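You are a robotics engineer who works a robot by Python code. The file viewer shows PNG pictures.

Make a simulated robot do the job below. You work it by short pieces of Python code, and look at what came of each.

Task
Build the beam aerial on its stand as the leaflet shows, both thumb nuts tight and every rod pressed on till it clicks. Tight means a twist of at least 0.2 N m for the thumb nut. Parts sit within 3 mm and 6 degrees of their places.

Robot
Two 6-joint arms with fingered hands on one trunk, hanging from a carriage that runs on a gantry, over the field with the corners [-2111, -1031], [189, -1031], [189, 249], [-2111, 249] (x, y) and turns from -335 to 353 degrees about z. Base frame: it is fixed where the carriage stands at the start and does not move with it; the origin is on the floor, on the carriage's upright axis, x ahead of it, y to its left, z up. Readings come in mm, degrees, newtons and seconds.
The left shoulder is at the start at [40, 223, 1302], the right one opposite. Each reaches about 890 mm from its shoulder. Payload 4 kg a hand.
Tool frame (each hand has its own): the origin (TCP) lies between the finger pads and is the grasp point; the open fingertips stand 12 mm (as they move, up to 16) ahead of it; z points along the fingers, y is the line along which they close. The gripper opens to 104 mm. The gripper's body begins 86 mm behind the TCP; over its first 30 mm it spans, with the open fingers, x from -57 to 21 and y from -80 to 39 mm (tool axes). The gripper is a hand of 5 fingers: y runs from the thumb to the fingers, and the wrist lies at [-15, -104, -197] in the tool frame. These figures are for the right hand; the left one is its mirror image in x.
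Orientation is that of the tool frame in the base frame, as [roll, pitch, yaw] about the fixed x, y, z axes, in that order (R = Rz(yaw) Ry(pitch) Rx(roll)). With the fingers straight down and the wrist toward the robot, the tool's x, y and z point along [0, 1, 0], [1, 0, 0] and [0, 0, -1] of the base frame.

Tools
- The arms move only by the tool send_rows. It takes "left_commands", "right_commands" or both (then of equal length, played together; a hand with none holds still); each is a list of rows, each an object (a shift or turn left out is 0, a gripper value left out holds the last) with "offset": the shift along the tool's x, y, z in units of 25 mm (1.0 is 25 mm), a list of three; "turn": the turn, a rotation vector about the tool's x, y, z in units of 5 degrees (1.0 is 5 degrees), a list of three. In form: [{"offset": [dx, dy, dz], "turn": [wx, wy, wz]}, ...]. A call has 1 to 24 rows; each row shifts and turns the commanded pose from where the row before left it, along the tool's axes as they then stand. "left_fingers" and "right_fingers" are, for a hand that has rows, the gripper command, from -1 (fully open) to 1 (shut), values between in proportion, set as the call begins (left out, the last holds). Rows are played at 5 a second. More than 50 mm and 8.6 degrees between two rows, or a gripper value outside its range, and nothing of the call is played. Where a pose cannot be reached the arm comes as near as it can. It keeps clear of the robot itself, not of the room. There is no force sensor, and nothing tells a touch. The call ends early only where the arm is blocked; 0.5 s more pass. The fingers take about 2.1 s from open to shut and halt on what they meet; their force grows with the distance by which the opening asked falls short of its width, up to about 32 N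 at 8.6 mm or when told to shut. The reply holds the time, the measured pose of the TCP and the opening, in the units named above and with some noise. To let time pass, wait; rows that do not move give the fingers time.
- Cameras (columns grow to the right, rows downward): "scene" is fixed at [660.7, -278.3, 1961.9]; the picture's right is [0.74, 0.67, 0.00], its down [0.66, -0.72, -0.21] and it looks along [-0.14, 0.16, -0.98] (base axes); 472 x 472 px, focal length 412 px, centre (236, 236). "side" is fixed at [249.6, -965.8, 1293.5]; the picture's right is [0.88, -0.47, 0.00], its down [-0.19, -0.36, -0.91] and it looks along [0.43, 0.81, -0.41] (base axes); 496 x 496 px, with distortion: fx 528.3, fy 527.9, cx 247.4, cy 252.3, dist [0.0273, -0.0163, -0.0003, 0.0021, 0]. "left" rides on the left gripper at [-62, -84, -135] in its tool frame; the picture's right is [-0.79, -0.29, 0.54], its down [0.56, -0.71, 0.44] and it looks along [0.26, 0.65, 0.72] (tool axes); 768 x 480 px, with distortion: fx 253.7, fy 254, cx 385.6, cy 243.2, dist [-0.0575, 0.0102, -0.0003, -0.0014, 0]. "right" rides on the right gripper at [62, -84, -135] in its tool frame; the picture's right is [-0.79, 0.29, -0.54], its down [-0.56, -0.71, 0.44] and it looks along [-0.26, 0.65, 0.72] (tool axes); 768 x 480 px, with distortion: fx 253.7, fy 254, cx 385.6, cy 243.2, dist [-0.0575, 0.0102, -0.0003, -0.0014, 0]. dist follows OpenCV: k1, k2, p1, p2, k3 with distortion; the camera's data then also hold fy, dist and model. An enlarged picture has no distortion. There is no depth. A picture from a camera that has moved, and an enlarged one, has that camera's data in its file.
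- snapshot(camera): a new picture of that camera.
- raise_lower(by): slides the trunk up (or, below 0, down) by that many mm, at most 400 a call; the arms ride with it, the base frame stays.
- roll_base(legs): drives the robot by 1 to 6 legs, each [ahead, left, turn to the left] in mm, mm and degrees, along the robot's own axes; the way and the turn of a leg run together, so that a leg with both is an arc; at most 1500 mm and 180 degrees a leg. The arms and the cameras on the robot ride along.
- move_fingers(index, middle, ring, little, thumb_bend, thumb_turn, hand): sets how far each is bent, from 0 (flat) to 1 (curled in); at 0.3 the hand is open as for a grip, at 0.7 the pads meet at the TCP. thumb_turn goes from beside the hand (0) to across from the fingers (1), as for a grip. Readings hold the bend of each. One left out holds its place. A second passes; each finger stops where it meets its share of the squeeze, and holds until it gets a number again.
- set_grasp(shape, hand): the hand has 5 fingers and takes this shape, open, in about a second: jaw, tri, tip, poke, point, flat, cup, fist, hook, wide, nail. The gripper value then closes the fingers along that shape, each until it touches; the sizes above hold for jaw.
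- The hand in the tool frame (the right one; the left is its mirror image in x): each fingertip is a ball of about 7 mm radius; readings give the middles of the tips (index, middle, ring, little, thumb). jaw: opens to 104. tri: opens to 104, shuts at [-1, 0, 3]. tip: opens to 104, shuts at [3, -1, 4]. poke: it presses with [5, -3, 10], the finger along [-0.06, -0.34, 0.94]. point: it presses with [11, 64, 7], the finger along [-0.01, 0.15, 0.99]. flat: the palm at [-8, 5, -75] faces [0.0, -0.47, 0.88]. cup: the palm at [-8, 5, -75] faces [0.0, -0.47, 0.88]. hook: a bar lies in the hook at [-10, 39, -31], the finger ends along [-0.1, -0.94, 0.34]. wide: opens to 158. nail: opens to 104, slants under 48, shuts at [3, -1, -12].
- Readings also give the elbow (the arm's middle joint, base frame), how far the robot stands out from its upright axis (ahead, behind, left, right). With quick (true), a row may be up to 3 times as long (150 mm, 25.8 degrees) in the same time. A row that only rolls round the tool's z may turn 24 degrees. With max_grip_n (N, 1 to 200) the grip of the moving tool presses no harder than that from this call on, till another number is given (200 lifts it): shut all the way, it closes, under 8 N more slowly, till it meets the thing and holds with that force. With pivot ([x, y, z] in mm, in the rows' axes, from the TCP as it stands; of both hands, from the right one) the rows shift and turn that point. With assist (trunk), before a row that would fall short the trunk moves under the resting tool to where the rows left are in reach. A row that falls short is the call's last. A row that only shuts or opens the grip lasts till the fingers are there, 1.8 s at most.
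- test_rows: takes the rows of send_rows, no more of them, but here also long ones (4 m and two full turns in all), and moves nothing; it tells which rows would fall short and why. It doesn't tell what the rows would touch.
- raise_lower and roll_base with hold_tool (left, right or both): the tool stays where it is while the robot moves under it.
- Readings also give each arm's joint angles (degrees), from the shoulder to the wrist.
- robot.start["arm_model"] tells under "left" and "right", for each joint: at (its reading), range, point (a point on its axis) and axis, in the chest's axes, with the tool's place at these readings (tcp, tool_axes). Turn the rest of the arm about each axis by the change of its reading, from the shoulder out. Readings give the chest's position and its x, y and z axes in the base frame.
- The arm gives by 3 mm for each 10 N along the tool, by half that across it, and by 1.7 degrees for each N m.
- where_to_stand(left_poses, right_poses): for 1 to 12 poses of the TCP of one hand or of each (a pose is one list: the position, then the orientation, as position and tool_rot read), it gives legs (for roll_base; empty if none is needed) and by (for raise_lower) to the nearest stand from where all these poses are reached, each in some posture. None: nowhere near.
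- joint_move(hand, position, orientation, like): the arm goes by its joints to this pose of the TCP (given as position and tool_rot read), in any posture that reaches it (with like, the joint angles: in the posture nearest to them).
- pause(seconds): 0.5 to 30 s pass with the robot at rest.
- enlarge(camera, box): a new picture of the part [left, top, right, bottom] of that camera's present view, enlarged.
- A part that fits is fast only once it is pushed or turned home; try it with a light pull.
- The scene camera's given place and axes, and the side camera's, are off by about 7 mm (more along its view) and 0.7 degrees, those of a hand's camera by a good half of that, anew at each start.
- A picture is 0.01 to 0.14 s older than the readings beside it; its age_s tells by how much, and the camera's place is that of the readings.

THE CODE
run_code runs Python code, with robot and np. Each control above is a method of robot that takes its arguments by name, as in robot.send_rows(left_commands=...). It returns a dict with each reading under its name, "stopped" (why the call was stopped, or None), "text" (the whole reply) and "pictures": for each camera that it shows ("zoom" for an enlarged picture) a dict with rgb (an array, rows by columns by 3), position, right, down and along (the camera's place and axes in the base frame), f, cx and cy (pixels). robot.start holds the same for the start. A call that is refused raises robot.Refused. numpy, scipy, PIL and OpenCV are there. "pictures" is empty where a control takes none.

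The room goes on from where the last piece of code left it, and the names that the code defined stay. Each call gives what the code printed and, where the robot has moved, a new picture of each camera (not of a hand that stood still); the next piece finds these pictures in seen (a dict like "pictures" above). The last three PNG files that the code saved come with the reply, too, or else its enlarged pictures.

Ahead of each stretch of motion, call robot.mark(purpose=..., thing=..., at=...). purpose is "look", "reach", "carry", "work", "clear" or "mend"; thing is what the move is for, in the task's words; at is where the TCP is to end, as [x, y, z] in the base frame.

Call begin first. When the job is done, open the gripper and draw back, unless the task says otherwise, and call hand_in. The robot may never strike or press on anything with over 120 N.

Request:
begin()

```text
The code runs in /workdir/runs/start0.
clock: 0.0
left_position: [592.6, 423.7, 1129.4]
left_tool_rot: [-180.0, 0.0, 90.1]
left_finger_gap: 103.3
left_shape: jaw
left_bend: [0.3, 0.3, 0.3, 0.3, 0.3, 0.98]
left_fingertips: [[-10.8, 58.3, 3.0], [9.5, 59.7, 3.8], [31.0, 59.4, -0.2], [55.5, 54.3, -18.6], [-0.1, -59.1, 1.8]]
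left_joint angles: [43.0, 28.3, 0.0, 99.0, 29.1, -103.9, 4.4]
left_elbow: [269.1, 387.8, 1099.0]
right_position: [440.0, -285.3, 1128.5]
right_tool_rot: [179.9, 0.0, 90.0]
right_finger_gap: 103.5
right_shape: jaw
right_bend: [0.3, 0.3, 0.3, 0.3, 0.3, 0.98]
right_fingertips: [[10.9, 57.7, 3.4], [-9.9, 58.4, 4.3], [-31.5, 59.0, 0.1], [-54.4, 54.0, -18.5], [-0.4, -59.0, 1.5]]
right_joint angles: [30.7, 46.1, 0.0, 127.0, -130.7, 109.1, -152.7]
right_elbow: [185.5, -471.8, 1112.3]
trunk travel left (down, up): [-475.0, 325.0]
robot x, y, heading: [-1.4, 2.0, -0.2]
stands out: [668.0, 94.0, 487.0, 551.0]
chest position: [-0.2, -0.6, 1302.2]
chest axes: [[1.0, 0.0, 0.0], [0.0, 1.0, 0.0], [0.0, 0.0, 1.0]]
at 0 s; pictures: scene, right, left, side
```

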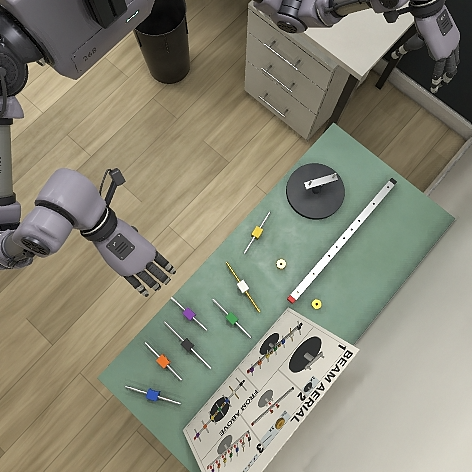

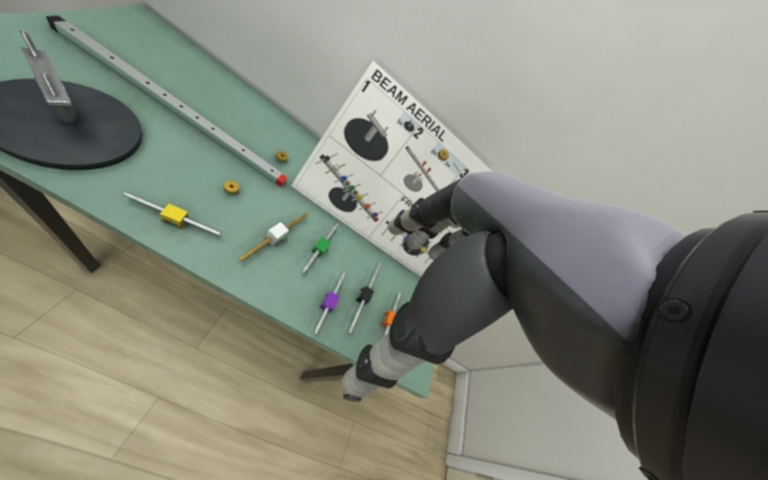

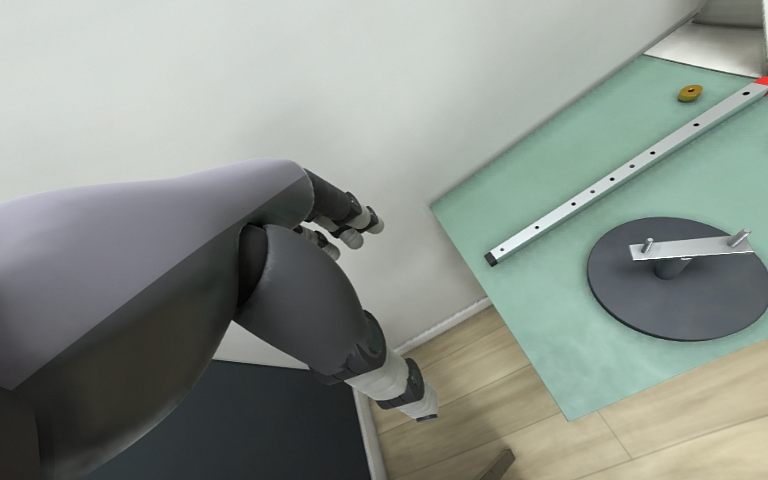

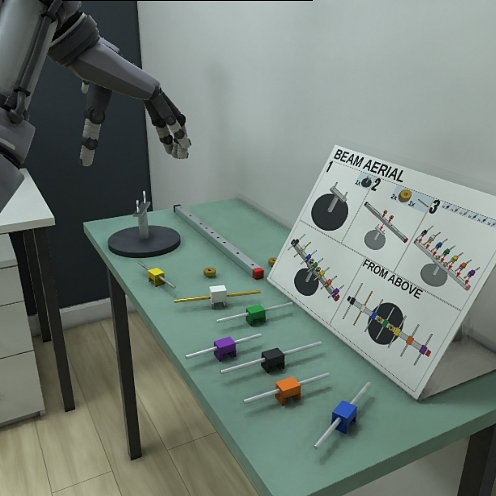

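```python
from PIL import Image
import cv2, json
def save(p,name,scale=1):
    im=Image.fromarray(p['rgb'])
    if scale!=1: im=im.resize((int(im.width*scale),int(im.height*scale)),Image.LANCZOS)
    im.save(name)
z=robot.enlarge(camera='side',box=[260,135,496,405])
p=z['pictures']['zoom']; print(p['rgb'].shape, {k:v for k,v in p.items() if k!='rgb'})
save(p,'a.png')
z=robot.enlarge(camera='scene',box=[180,292,370,472])
p=z['pictures']['zoom']; print(p['rgb'].shape)
save(p,'b.png')
print(robot.start.keys())
print(robot.start['arm_model'])
for k,v in robot.start['pictures'].items(): print(k,{a:b for a,b in v.items() if a!='rgb'})
```

```text
(496, 496, 3) {'position': array([ 249.6, -965.8, 1293.5]), 'right': array([ 0.8844, -0.4667,  0.    ]), 'down': array([-0.1899, -0.3598, -0.9135]), 'along': array([ 0.4264,  0.8079, -0.4068]), 'f': 971.4, 'cx': 34.6, 'cy': 215.5, 'age_s': 0.028}
(472, 472, 3)
dict_keys(['stopped', 'text', 'clock', 'left_position', 'left_tool_rot', 'left_finger_gap', 'left_shape', 'left_bend', 'left_fingertips', 'left_joint angles', 'left_elbow', 'right_position', 'right_tool_rot', 'right_finger_gap', 'right_shape', 'right_bend', 'right_fingertips', 'right_joint angles', 'right_elbow', 'trunk travel left (down, up)', 'robot x, y, heading', 'stands out', 'chest position', 'chest axes', 'pictures', 'arm_model'])
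{'left': {'at': [42.96, 28.3, 0.0, 99.04, 29.05, -103.89, 4.39], 'range': [[-66.0, 170.0], [-23.0, 147.0], [0.0, 0.0], [2.0, 144.0], [-164.0, 164.0], [-115.0, 115.0], [-172.0, 172.0]], 'point': [[40.0, 152.4, 0.0], [40.0, 223.0, 0.0], [101.9, 271.9, -66.5], [268.6, 386.1, -201.1], [352.2, 393.0, -140.6], [488.0, 439.7, 24.9], [521.1, 439.7, -19.0]], 'axis': [[0.0, -1.0, 0.0], [0.7319, 0.0, 0.6815], [0.0, 0.0, 0.0], [0.3231, -0.8805, -0.347], [-0.6285, 0.0745, -0.7742], [-0.0612, -0.9971, -0.0463], [-0.6019, -0.0001, 0.7986]], 'slides': [False, False, False, False, False, False, False], 'tcp': [592.5, 424.7, -172.3], 'tool_axes': [[0.0001, 1.0, 0.0002], [1.0, -0.0001, 0.0001], [0.0001, 0.0002, -1.0]]}, 'right': {'at': [30.74, 46.12, 0.0, 126.99, -130.68, 109.12, -152.67], 'range': [[-66.0, 170.0], [-23.0, 147.0], [0.0, 0.0], [2.0, 144.0], [-164.0, 164.0], [-115.0, 115.0], [-172.0, 172.0]], 'point': [[40.0, -152.3, 0.0], [40.0, -223.0, 0.0], [76.6, -297.4, -61.5], [188.0, -471.0, -189.5], [258.9, -445.6, -118.8], [335.4, -298.9, 24.9], [368.5, -298.9, -19.0]], 'axis': [[0.0, -1.0, 0.0], [-0.8595, 0.0, -0.5112], [0.0, 0.0, 0.0], [-0.3684, -0.6932, 0.6195], [0.4732, 0.4337, 0.7668], [-0.3666, 0.8884, -0.2762], [0.6019, 0.0001, -0.7986]], 'slides': [False, False, False, False, False, False, False], 'tcp': [439.9, -283.9, -172.3], 'tool_axes': [[0.0, 1.0, 0.0001], [1.0, 0.0, 0.0], [0.0, 0.0001, -1.0]]}}
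scene {'position': array([ 660.7, -278.3, 1961.9]), 'right': array([0.7396, 0.6731, 0.    ]), 'down': array([ 0.6578, -0.7228, -0.2121]), 'along': array([-0.1428,  0.1569, -0.9772]), 'f': 412.3, 'cx': 236.0, 'cy': 236.0, 'age_s': 0.035}
right {'position': array([ 355.5, -221.5, 1263.6]), 'right': array([ 0.2888, -0.7891,  0.5421]), 'down': array([-0.7054, -0.5582, -0.4368]), 'along': array([ 0.6474, -0.2563, -0.7178]), 'f': 253.7, 'cx': 385.6, 'cy': 243.2, 'fy': 254.0, 'dist': array([-0.0575,  0.0102, -0.0003, -0.0014,  0.    ]), 'model': 'radial', 'age_s': 0.034}
left {'position': array([ 509.7,  364.1, 1266.6]), 'right': array([-0.2871, -0.7889, -0.5433]), 'down': array([-0.7064,  0.5575, -0.4362]), 'along': array([ 0.647 ,  0.2585, -0.7173]), 'f': 253.7, 'cx': 385.6, 'cy': 243.2, 'fy': 254.0, 'dist': array([-0.0575,  0.0102, -0.0003, -0.0014,  0.    ]), 'model': 'radial', 'age_s': 0.025}
side {'position': array([ 249.6, -965.8, 1293.5]), 'right': array([ 0.8844, -0.4667,  0.    ]), 'down': array([-0.1899, -0.3598, -0.9135]), 'along': array([ 0.4264,  0.8079, -0.4068]), 'f': 528.3, 'cx': 247.4, 'cy': 252.3, 'fy': 527.9, 'dist': array([ 0.0273, -0.0163, -0.0003,  0.0021,  0.    ]), 'model': 'radial', 'age_s': 0.028}
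at 0 s; pictures: a.png, b.png
```

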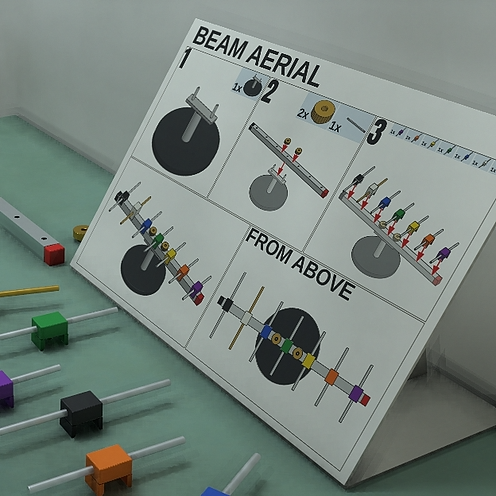

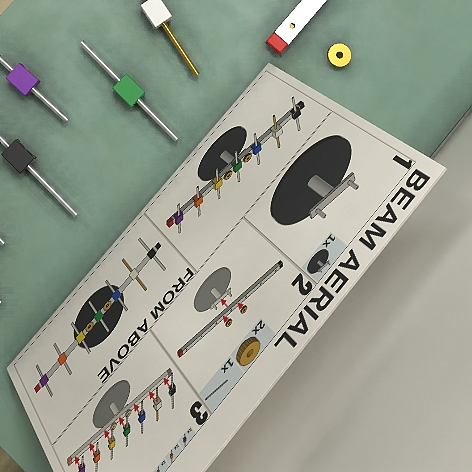

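```python
def zoom(cam,box,name=None,scale=2):
    z=robot.enlarge(camera=cam,box=box)
    p=z['pictures']['zoom']
    if name: save(p,name,scale)
    return p
zoom('side',[345,265,445,365],'a.png')
zoom('side',[400,195,496,295],'b.png')
zoom('side',[345,170,435,260],'c.png')
```

```text
at 0 s; pictures: a.png, b.png, c.png
```

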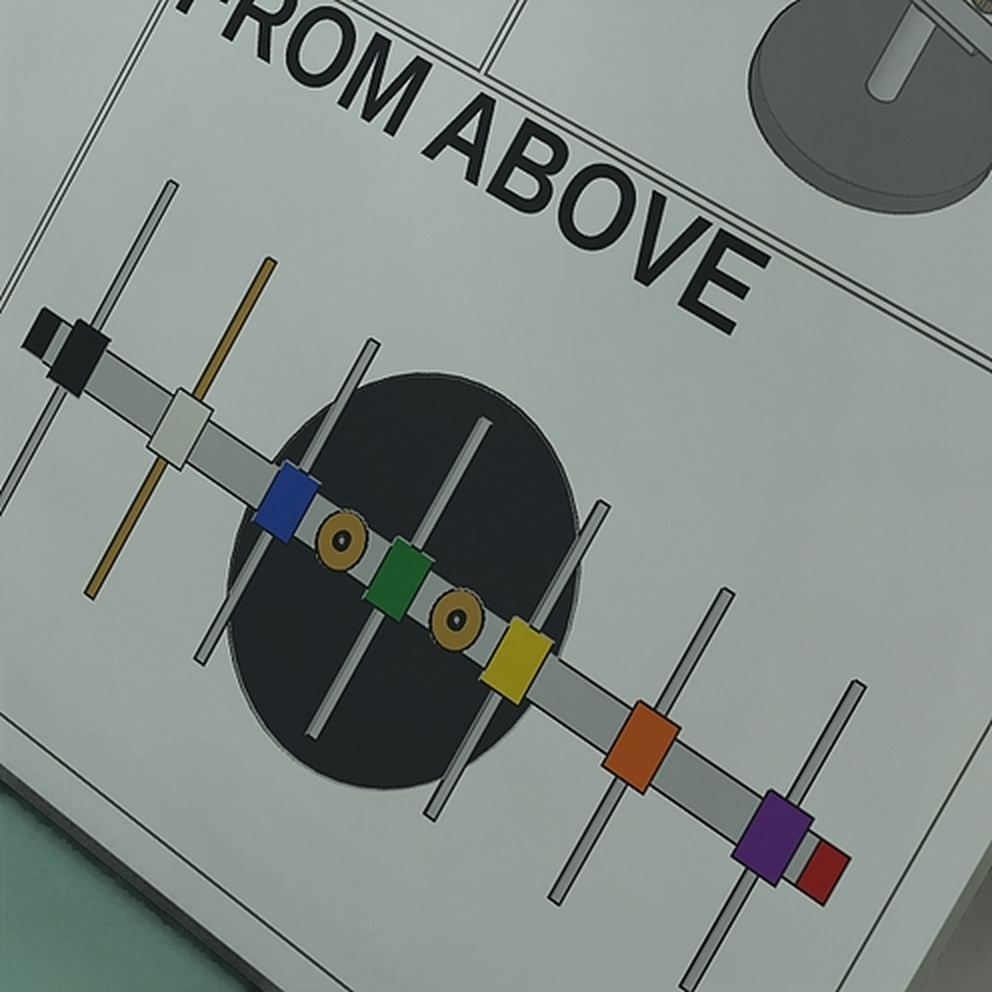

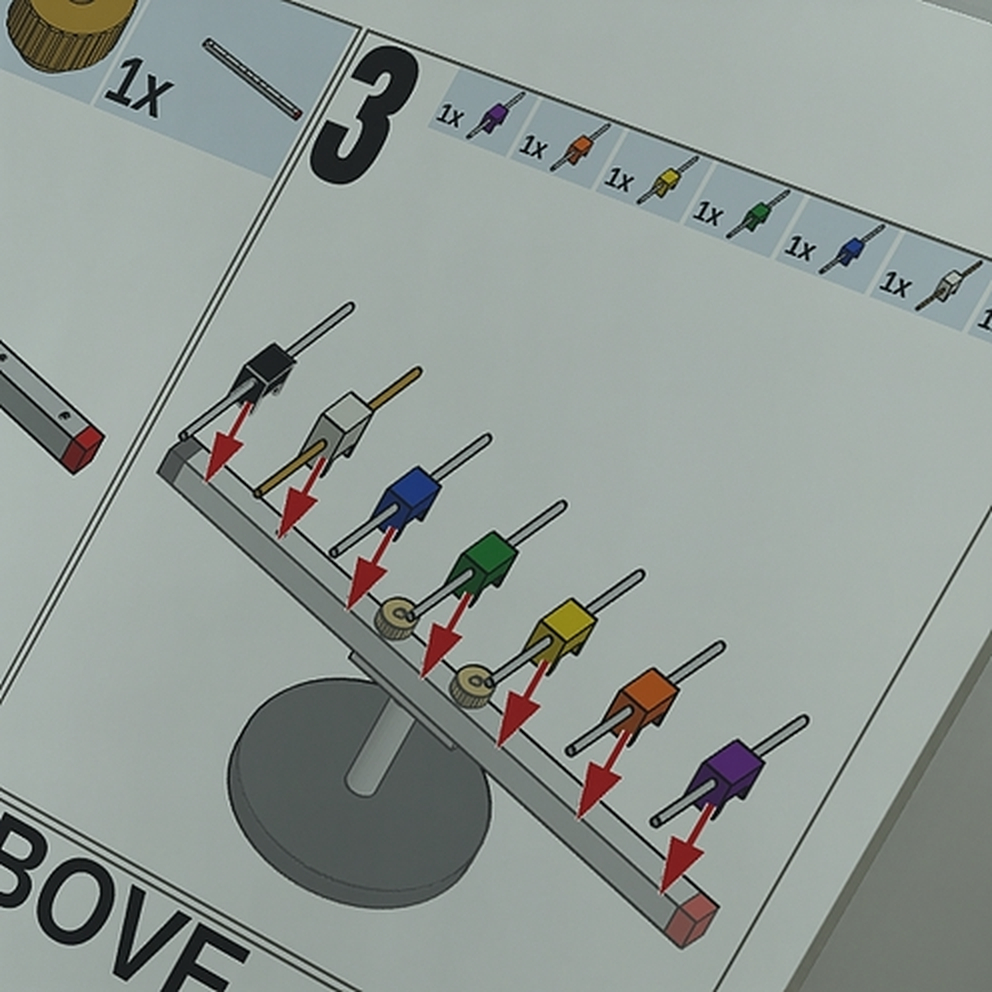

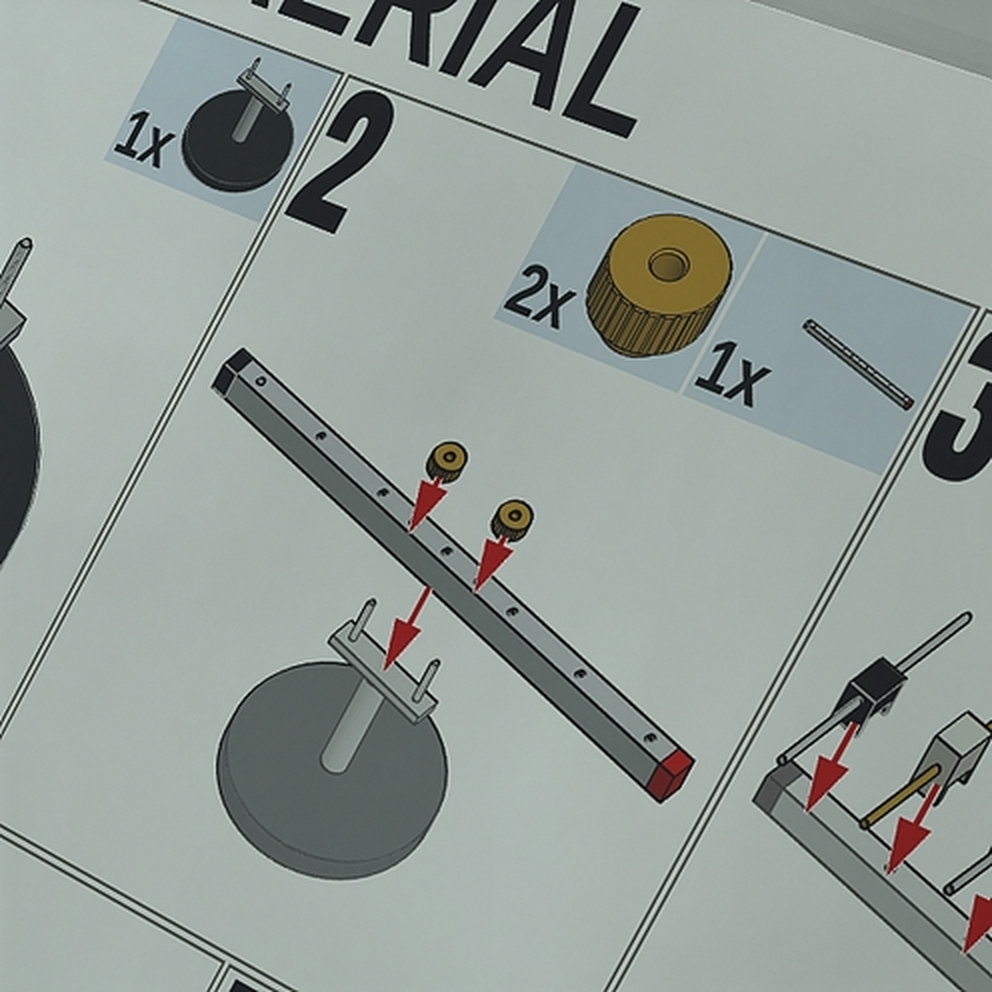

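```python
zoom('side',[275,225,360,310],'a.png')
zoom('side',[300,165,385,250],'b.png')
zoom('side',[100,180,190,270],'c.png')
```

```text
at 0 s; pictures: a.png, b.png, c.png
```

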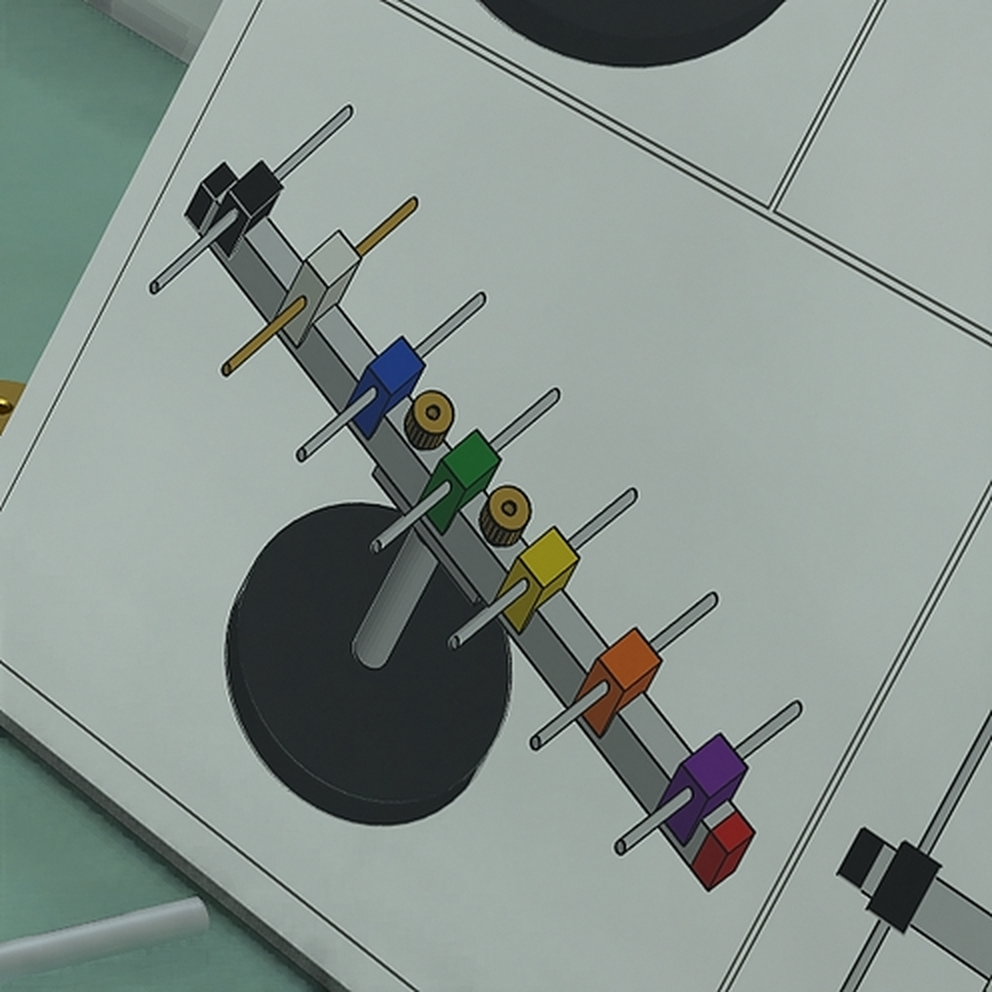

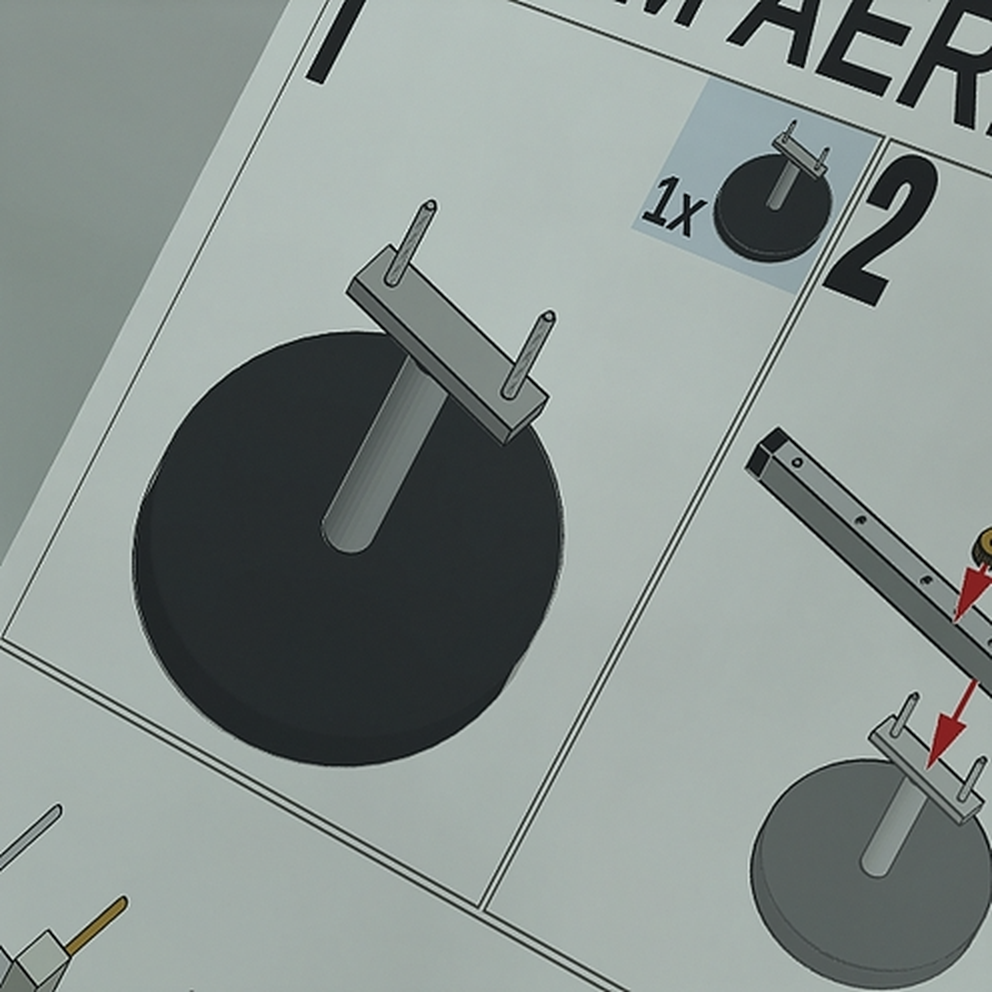

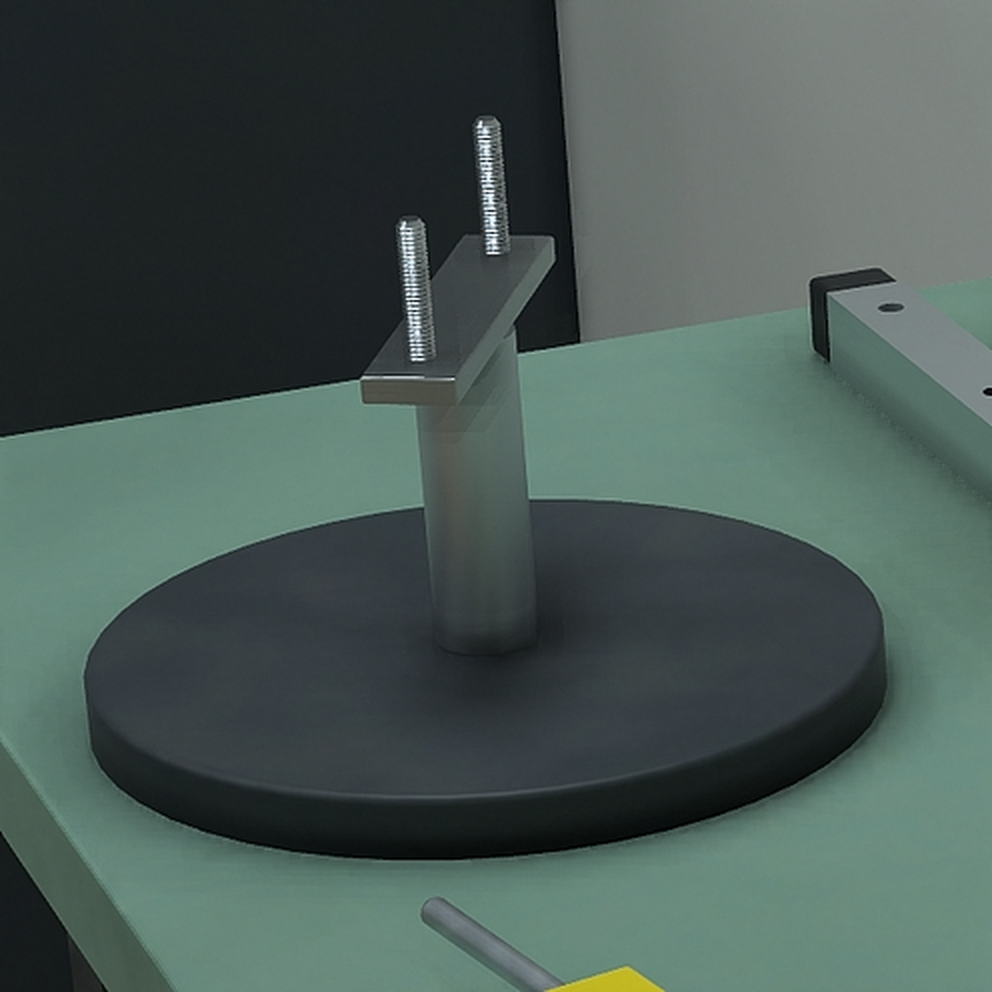

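```python
zoom('side',[195,240,280,325],'a.png')
zoom('side',[205,325,310,410],'b.png')
zoom('side',[300,370,385,455],'c.png')
```

```text
at 0 s; pictures: a.png, b.png, c.png
```

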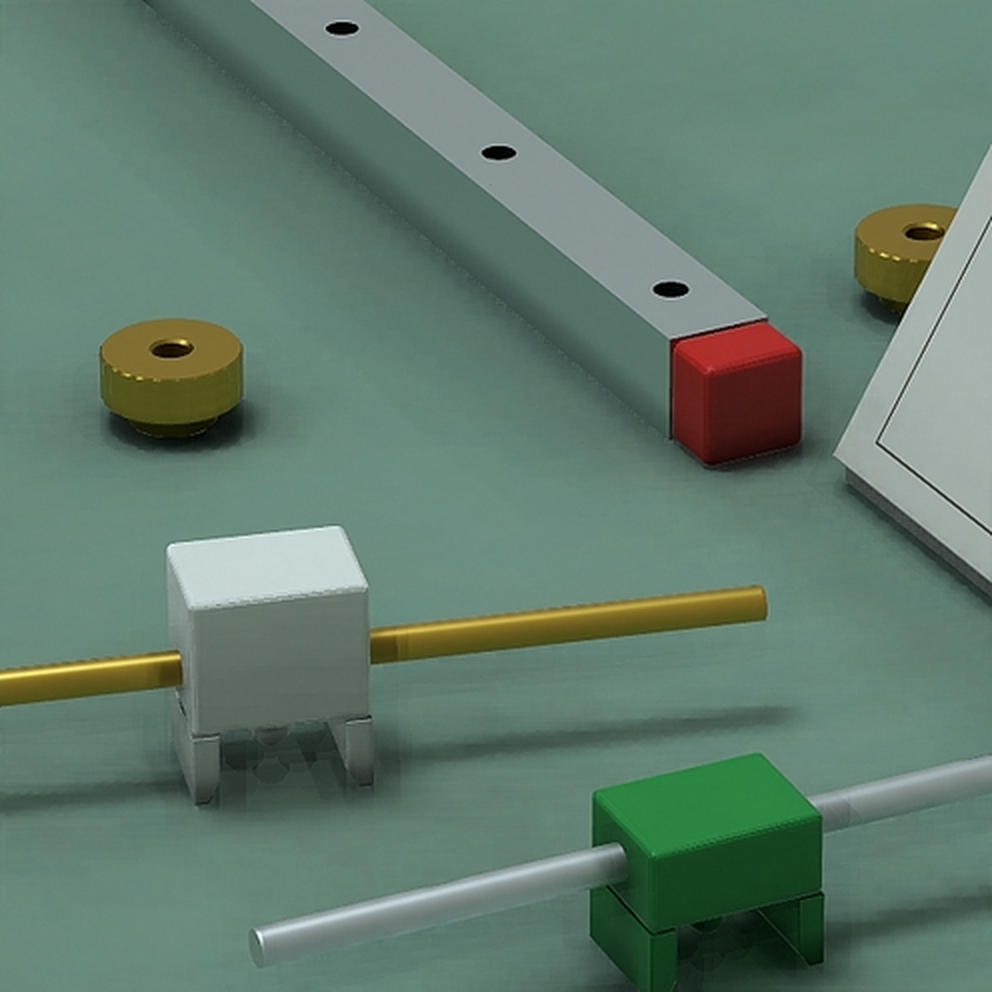

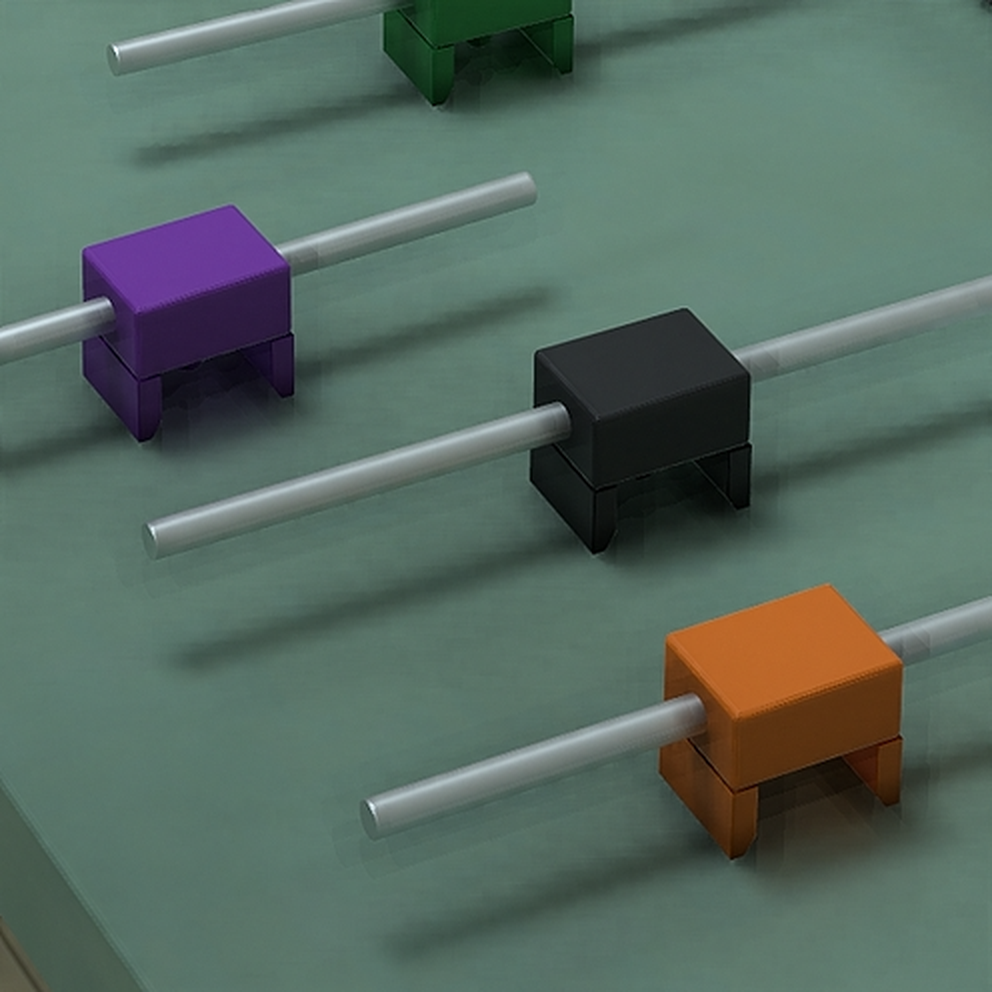

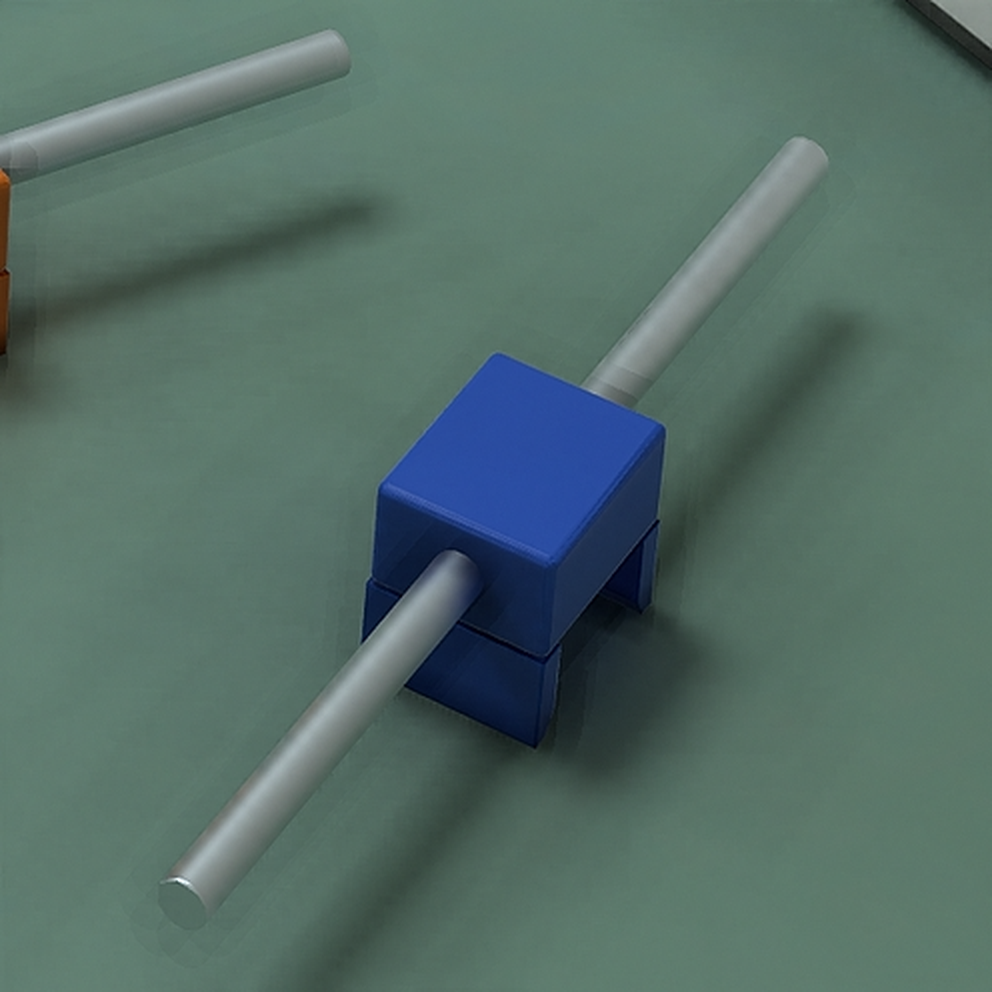

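```python
zoom('scene',[276,150,356,230],'a.png')
zoom('scene',[265,165,410,310],'b.png')
zoom('scene',[260,245,340,325],'c.png')
```

```text
at 0 s; pictures: a.png, b.png, c.png
```

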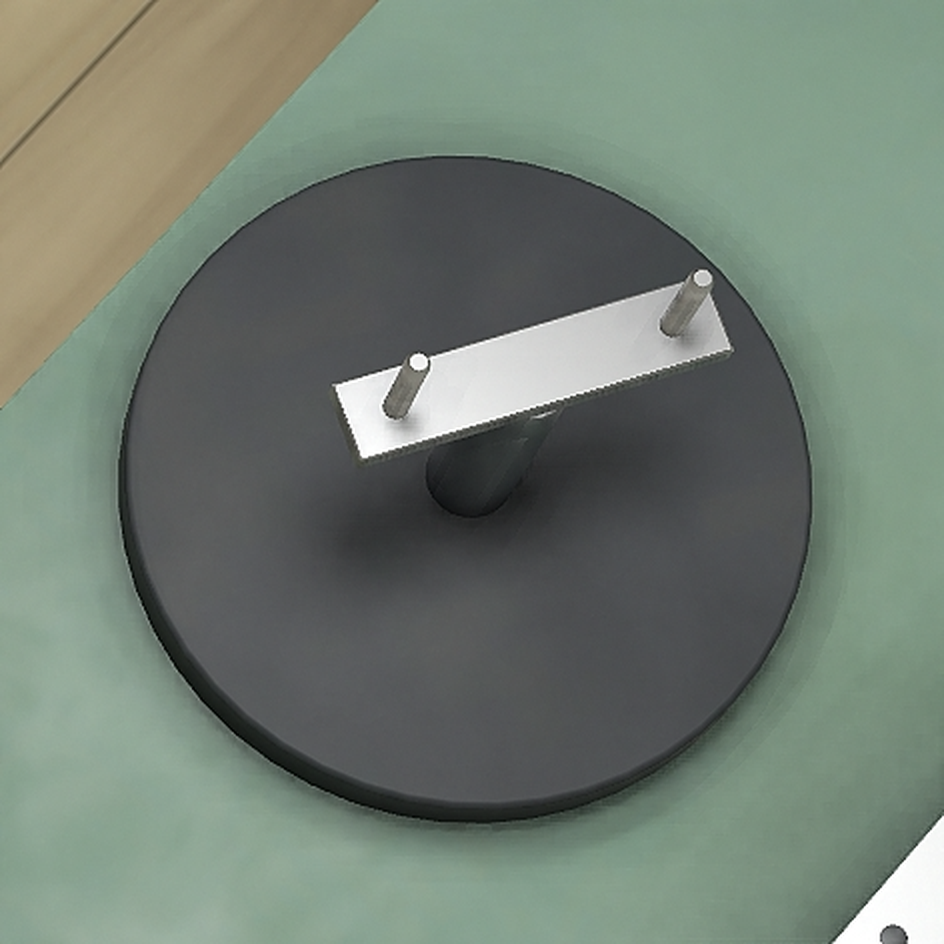

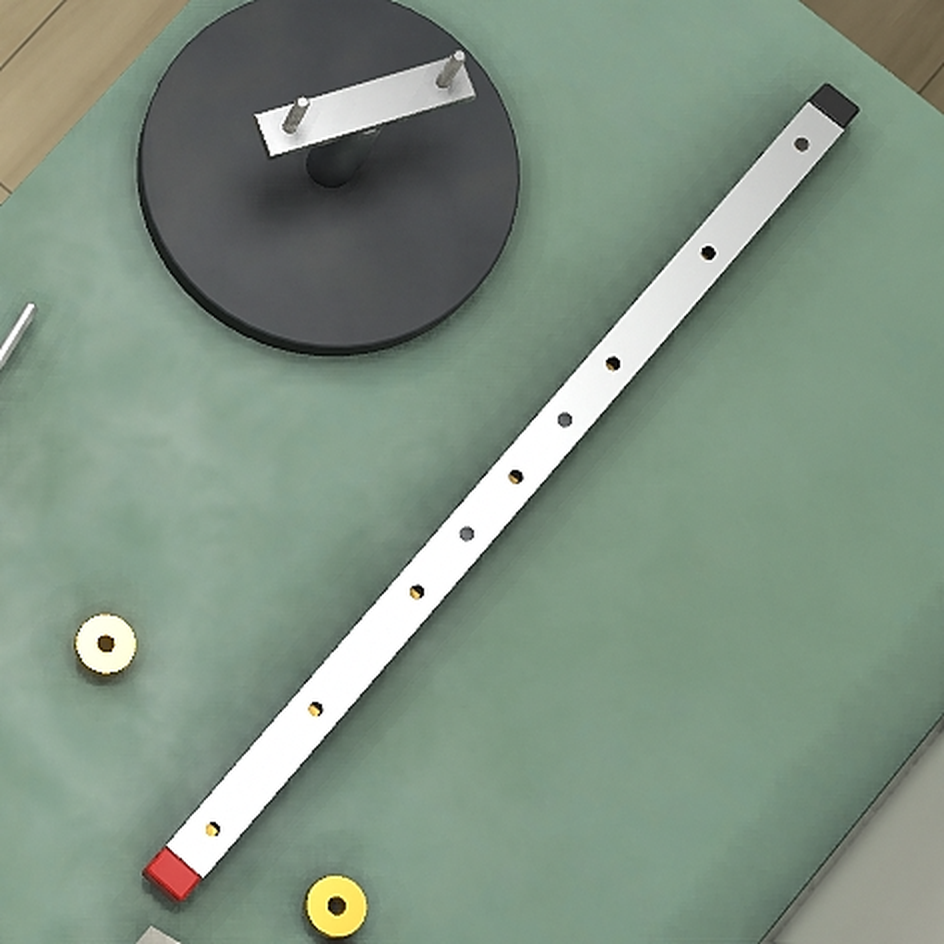

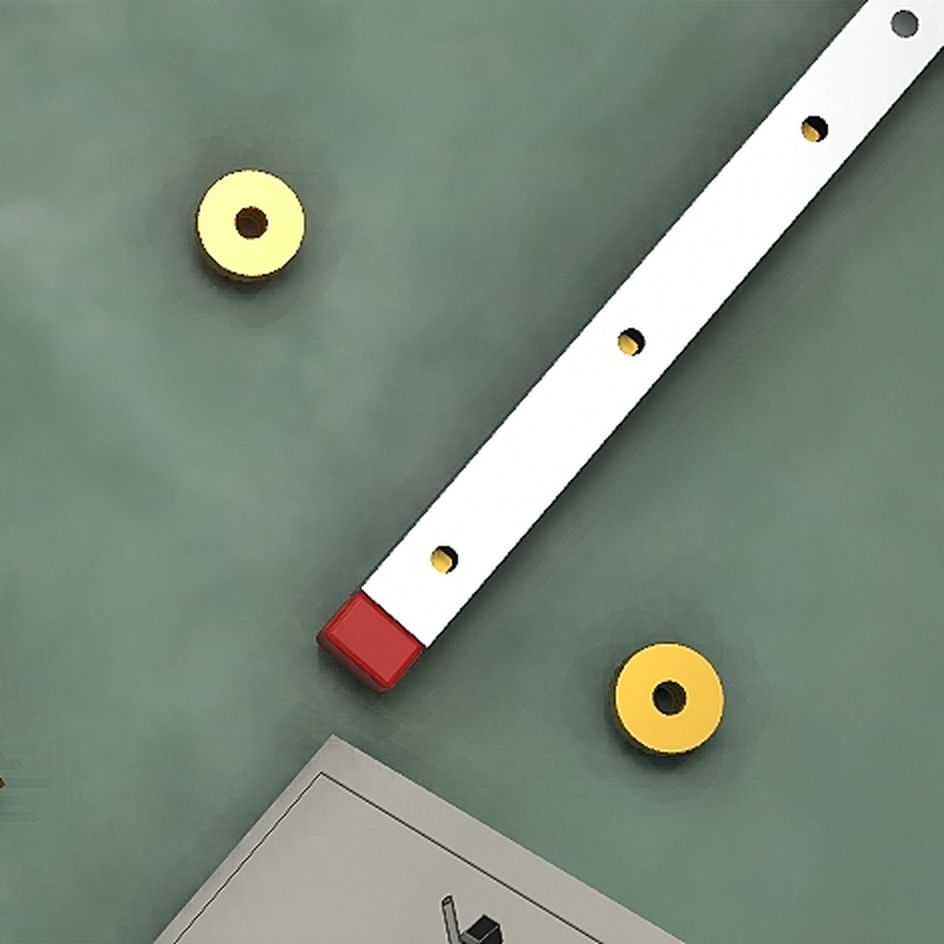

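```python
from scipy.spatial.transform import Rotation as Rot
from scipy.optimize import least_squares
import pickle
np.set_printoptions(precision=2,suppress=True,linewidth=160)
def ray(p,u,v):
    x=(u-p['cx'])/p['f']; y=(v-p['cy'])/p.get('fy',p['f'])
    if 'dist' in p:
        x,y=cv2.undistortPoints(np.array([[[x,y]]],float),np.eye(3),np.array(p['dist']))[0,0]
    d=x*np.array(p['right'])+y*np.array(p['down'])+np.array(p['along'])
    return np.array(p['position'],float),d/np.linalg.norm(d)
def proj(p,X):
    X=np.atleast_2d(X)-p['position']
    c=np.stack([X@p['right'],X@p['down'],X@p['along']],1)
    xy=c[:,:2]/c[:,2:]
    if 'dist' in p:
        xy=cv2.projectPoints(np.c_[xy,np.ones(len(xy))],np.zeros(3),np.zeros(3),np.eye(3),np.array(p['dist']))[0][:,0]
    return np.squeeze(np.c_[xy[:,0]*p['f']+p['cx'],xy[:,1]*p.get('fy',p['f'])+p['cy']])
def tri(rays):
    A=np.zeros((3,3));b=np.zeros(3)
    for o,d in rays:
        M=np.eye(3)-np.outer(d,d);A+=M;b+=M@o
    X=np.linalg.solve(A,b)
    return X,[round(float(np.linalg.norm(np.cross(X-o,d))),2) for o,d in rays]
def onz(p,u,v,z):
    o,d=ray(p,u,v); return o+d*(z-o[2])/d[2]
Z={}
Z['L_stand']=zoom('left',[615,195,765,290],'a.png',1.5)
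Z['L_boom']=zoom('left',[470,60,768,280],'b.png',1.5)
Z['R_boom']=zoom('right',[0,0,330,206],'c.png',1.5)
for k in Z: print(k,Z[k]['rgb'].shape,Z[k]['f'],Z[k]['cx'],Z[k]['cy'])
```

```text
L_stand (480, 768, 3) 1112.2 -1056.0 242.2
L_boom (480, 768, 3) 508.2 -83.2 398.9
R_boom (480, 768, 3) 540.2 886.7 557.4
at 0 s; pictures: a.png, b.png, c.png
```

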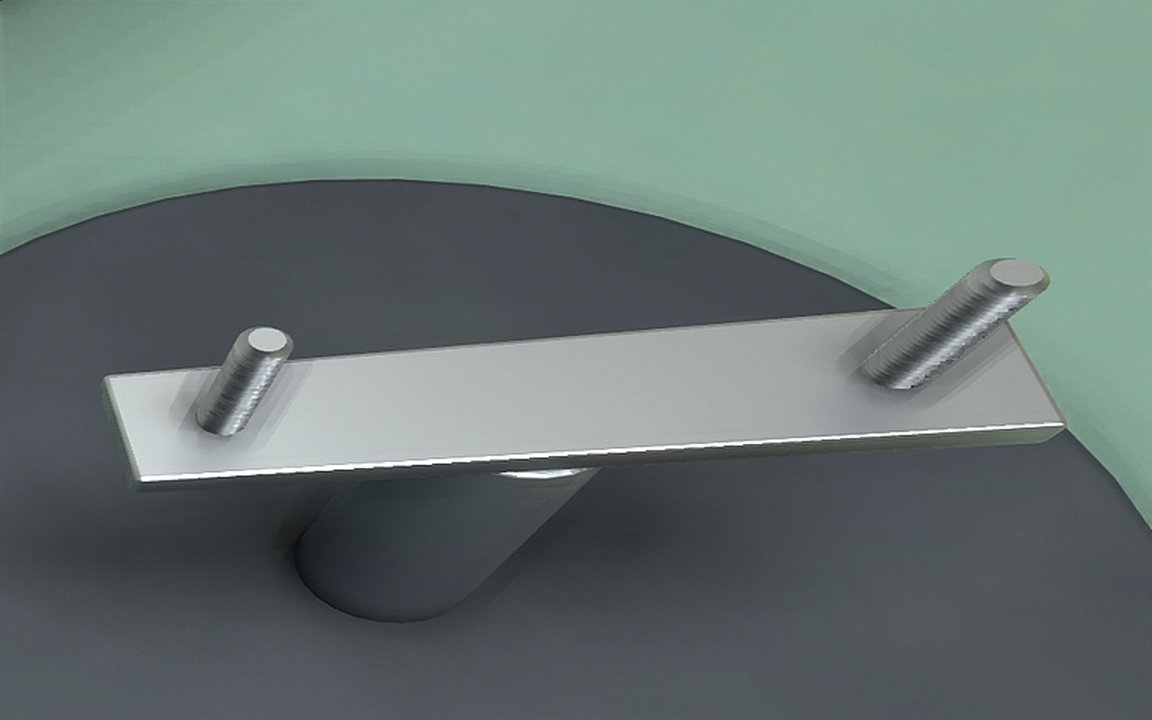

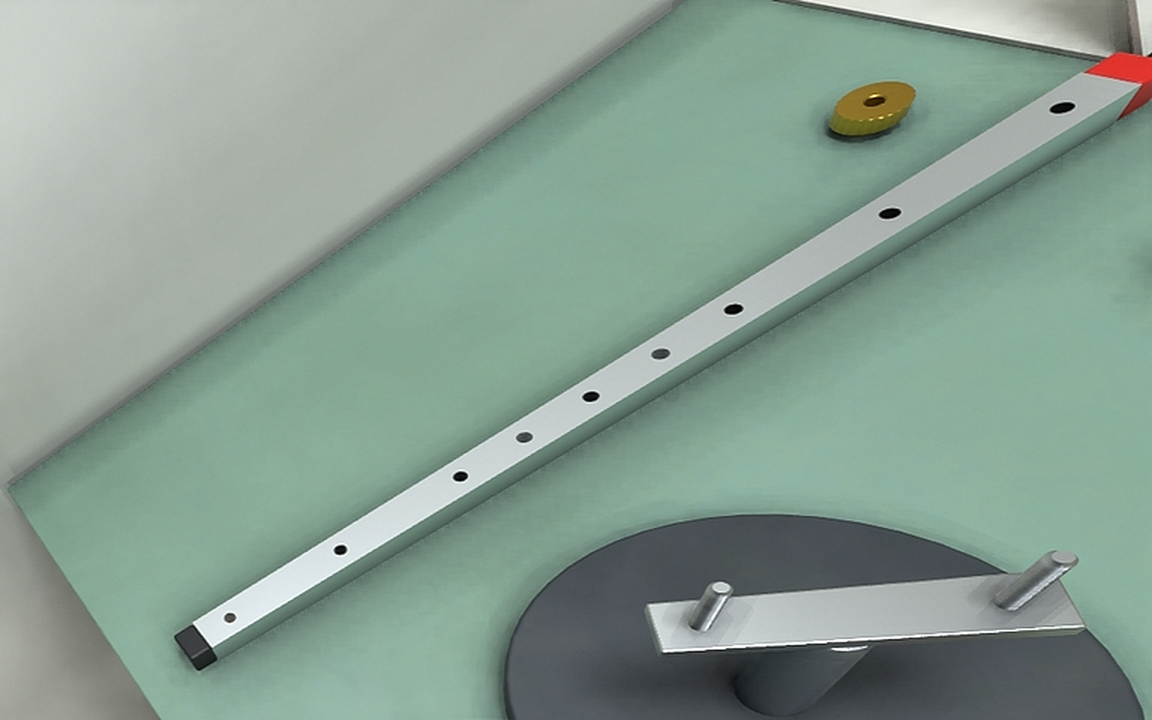

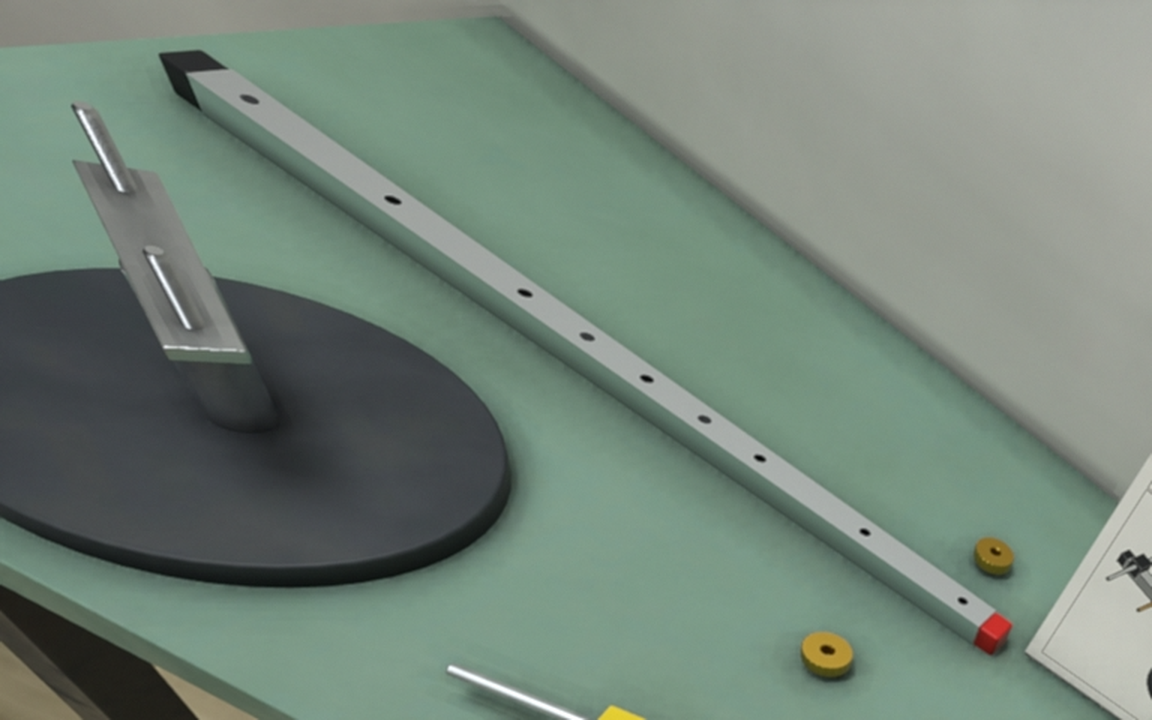

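```python
Z['S_boom']=zoom('side',[130,170,290,330],'a.png',2)
Z['S_rods']=zoom('side',[165,245,385,465],'b.png',2)
Z['C_rods']=zoom('scene',[118,252,278,412],'c.png',2)
Z['C_boom']=zoom('scene',[265,165,410,310])
Z['C_stand']=zoom('scene',[276,150,356,230])
Z['S_stand']=zoom('side',[100,180,190,270])
Z['S_nut']=zoom('side',[195,240,280,325])
Z['C_nut']=zoom('scene',[260,245,340,325])
```

```text
at 0 s; pictures: a.png, b.png, c.png
```

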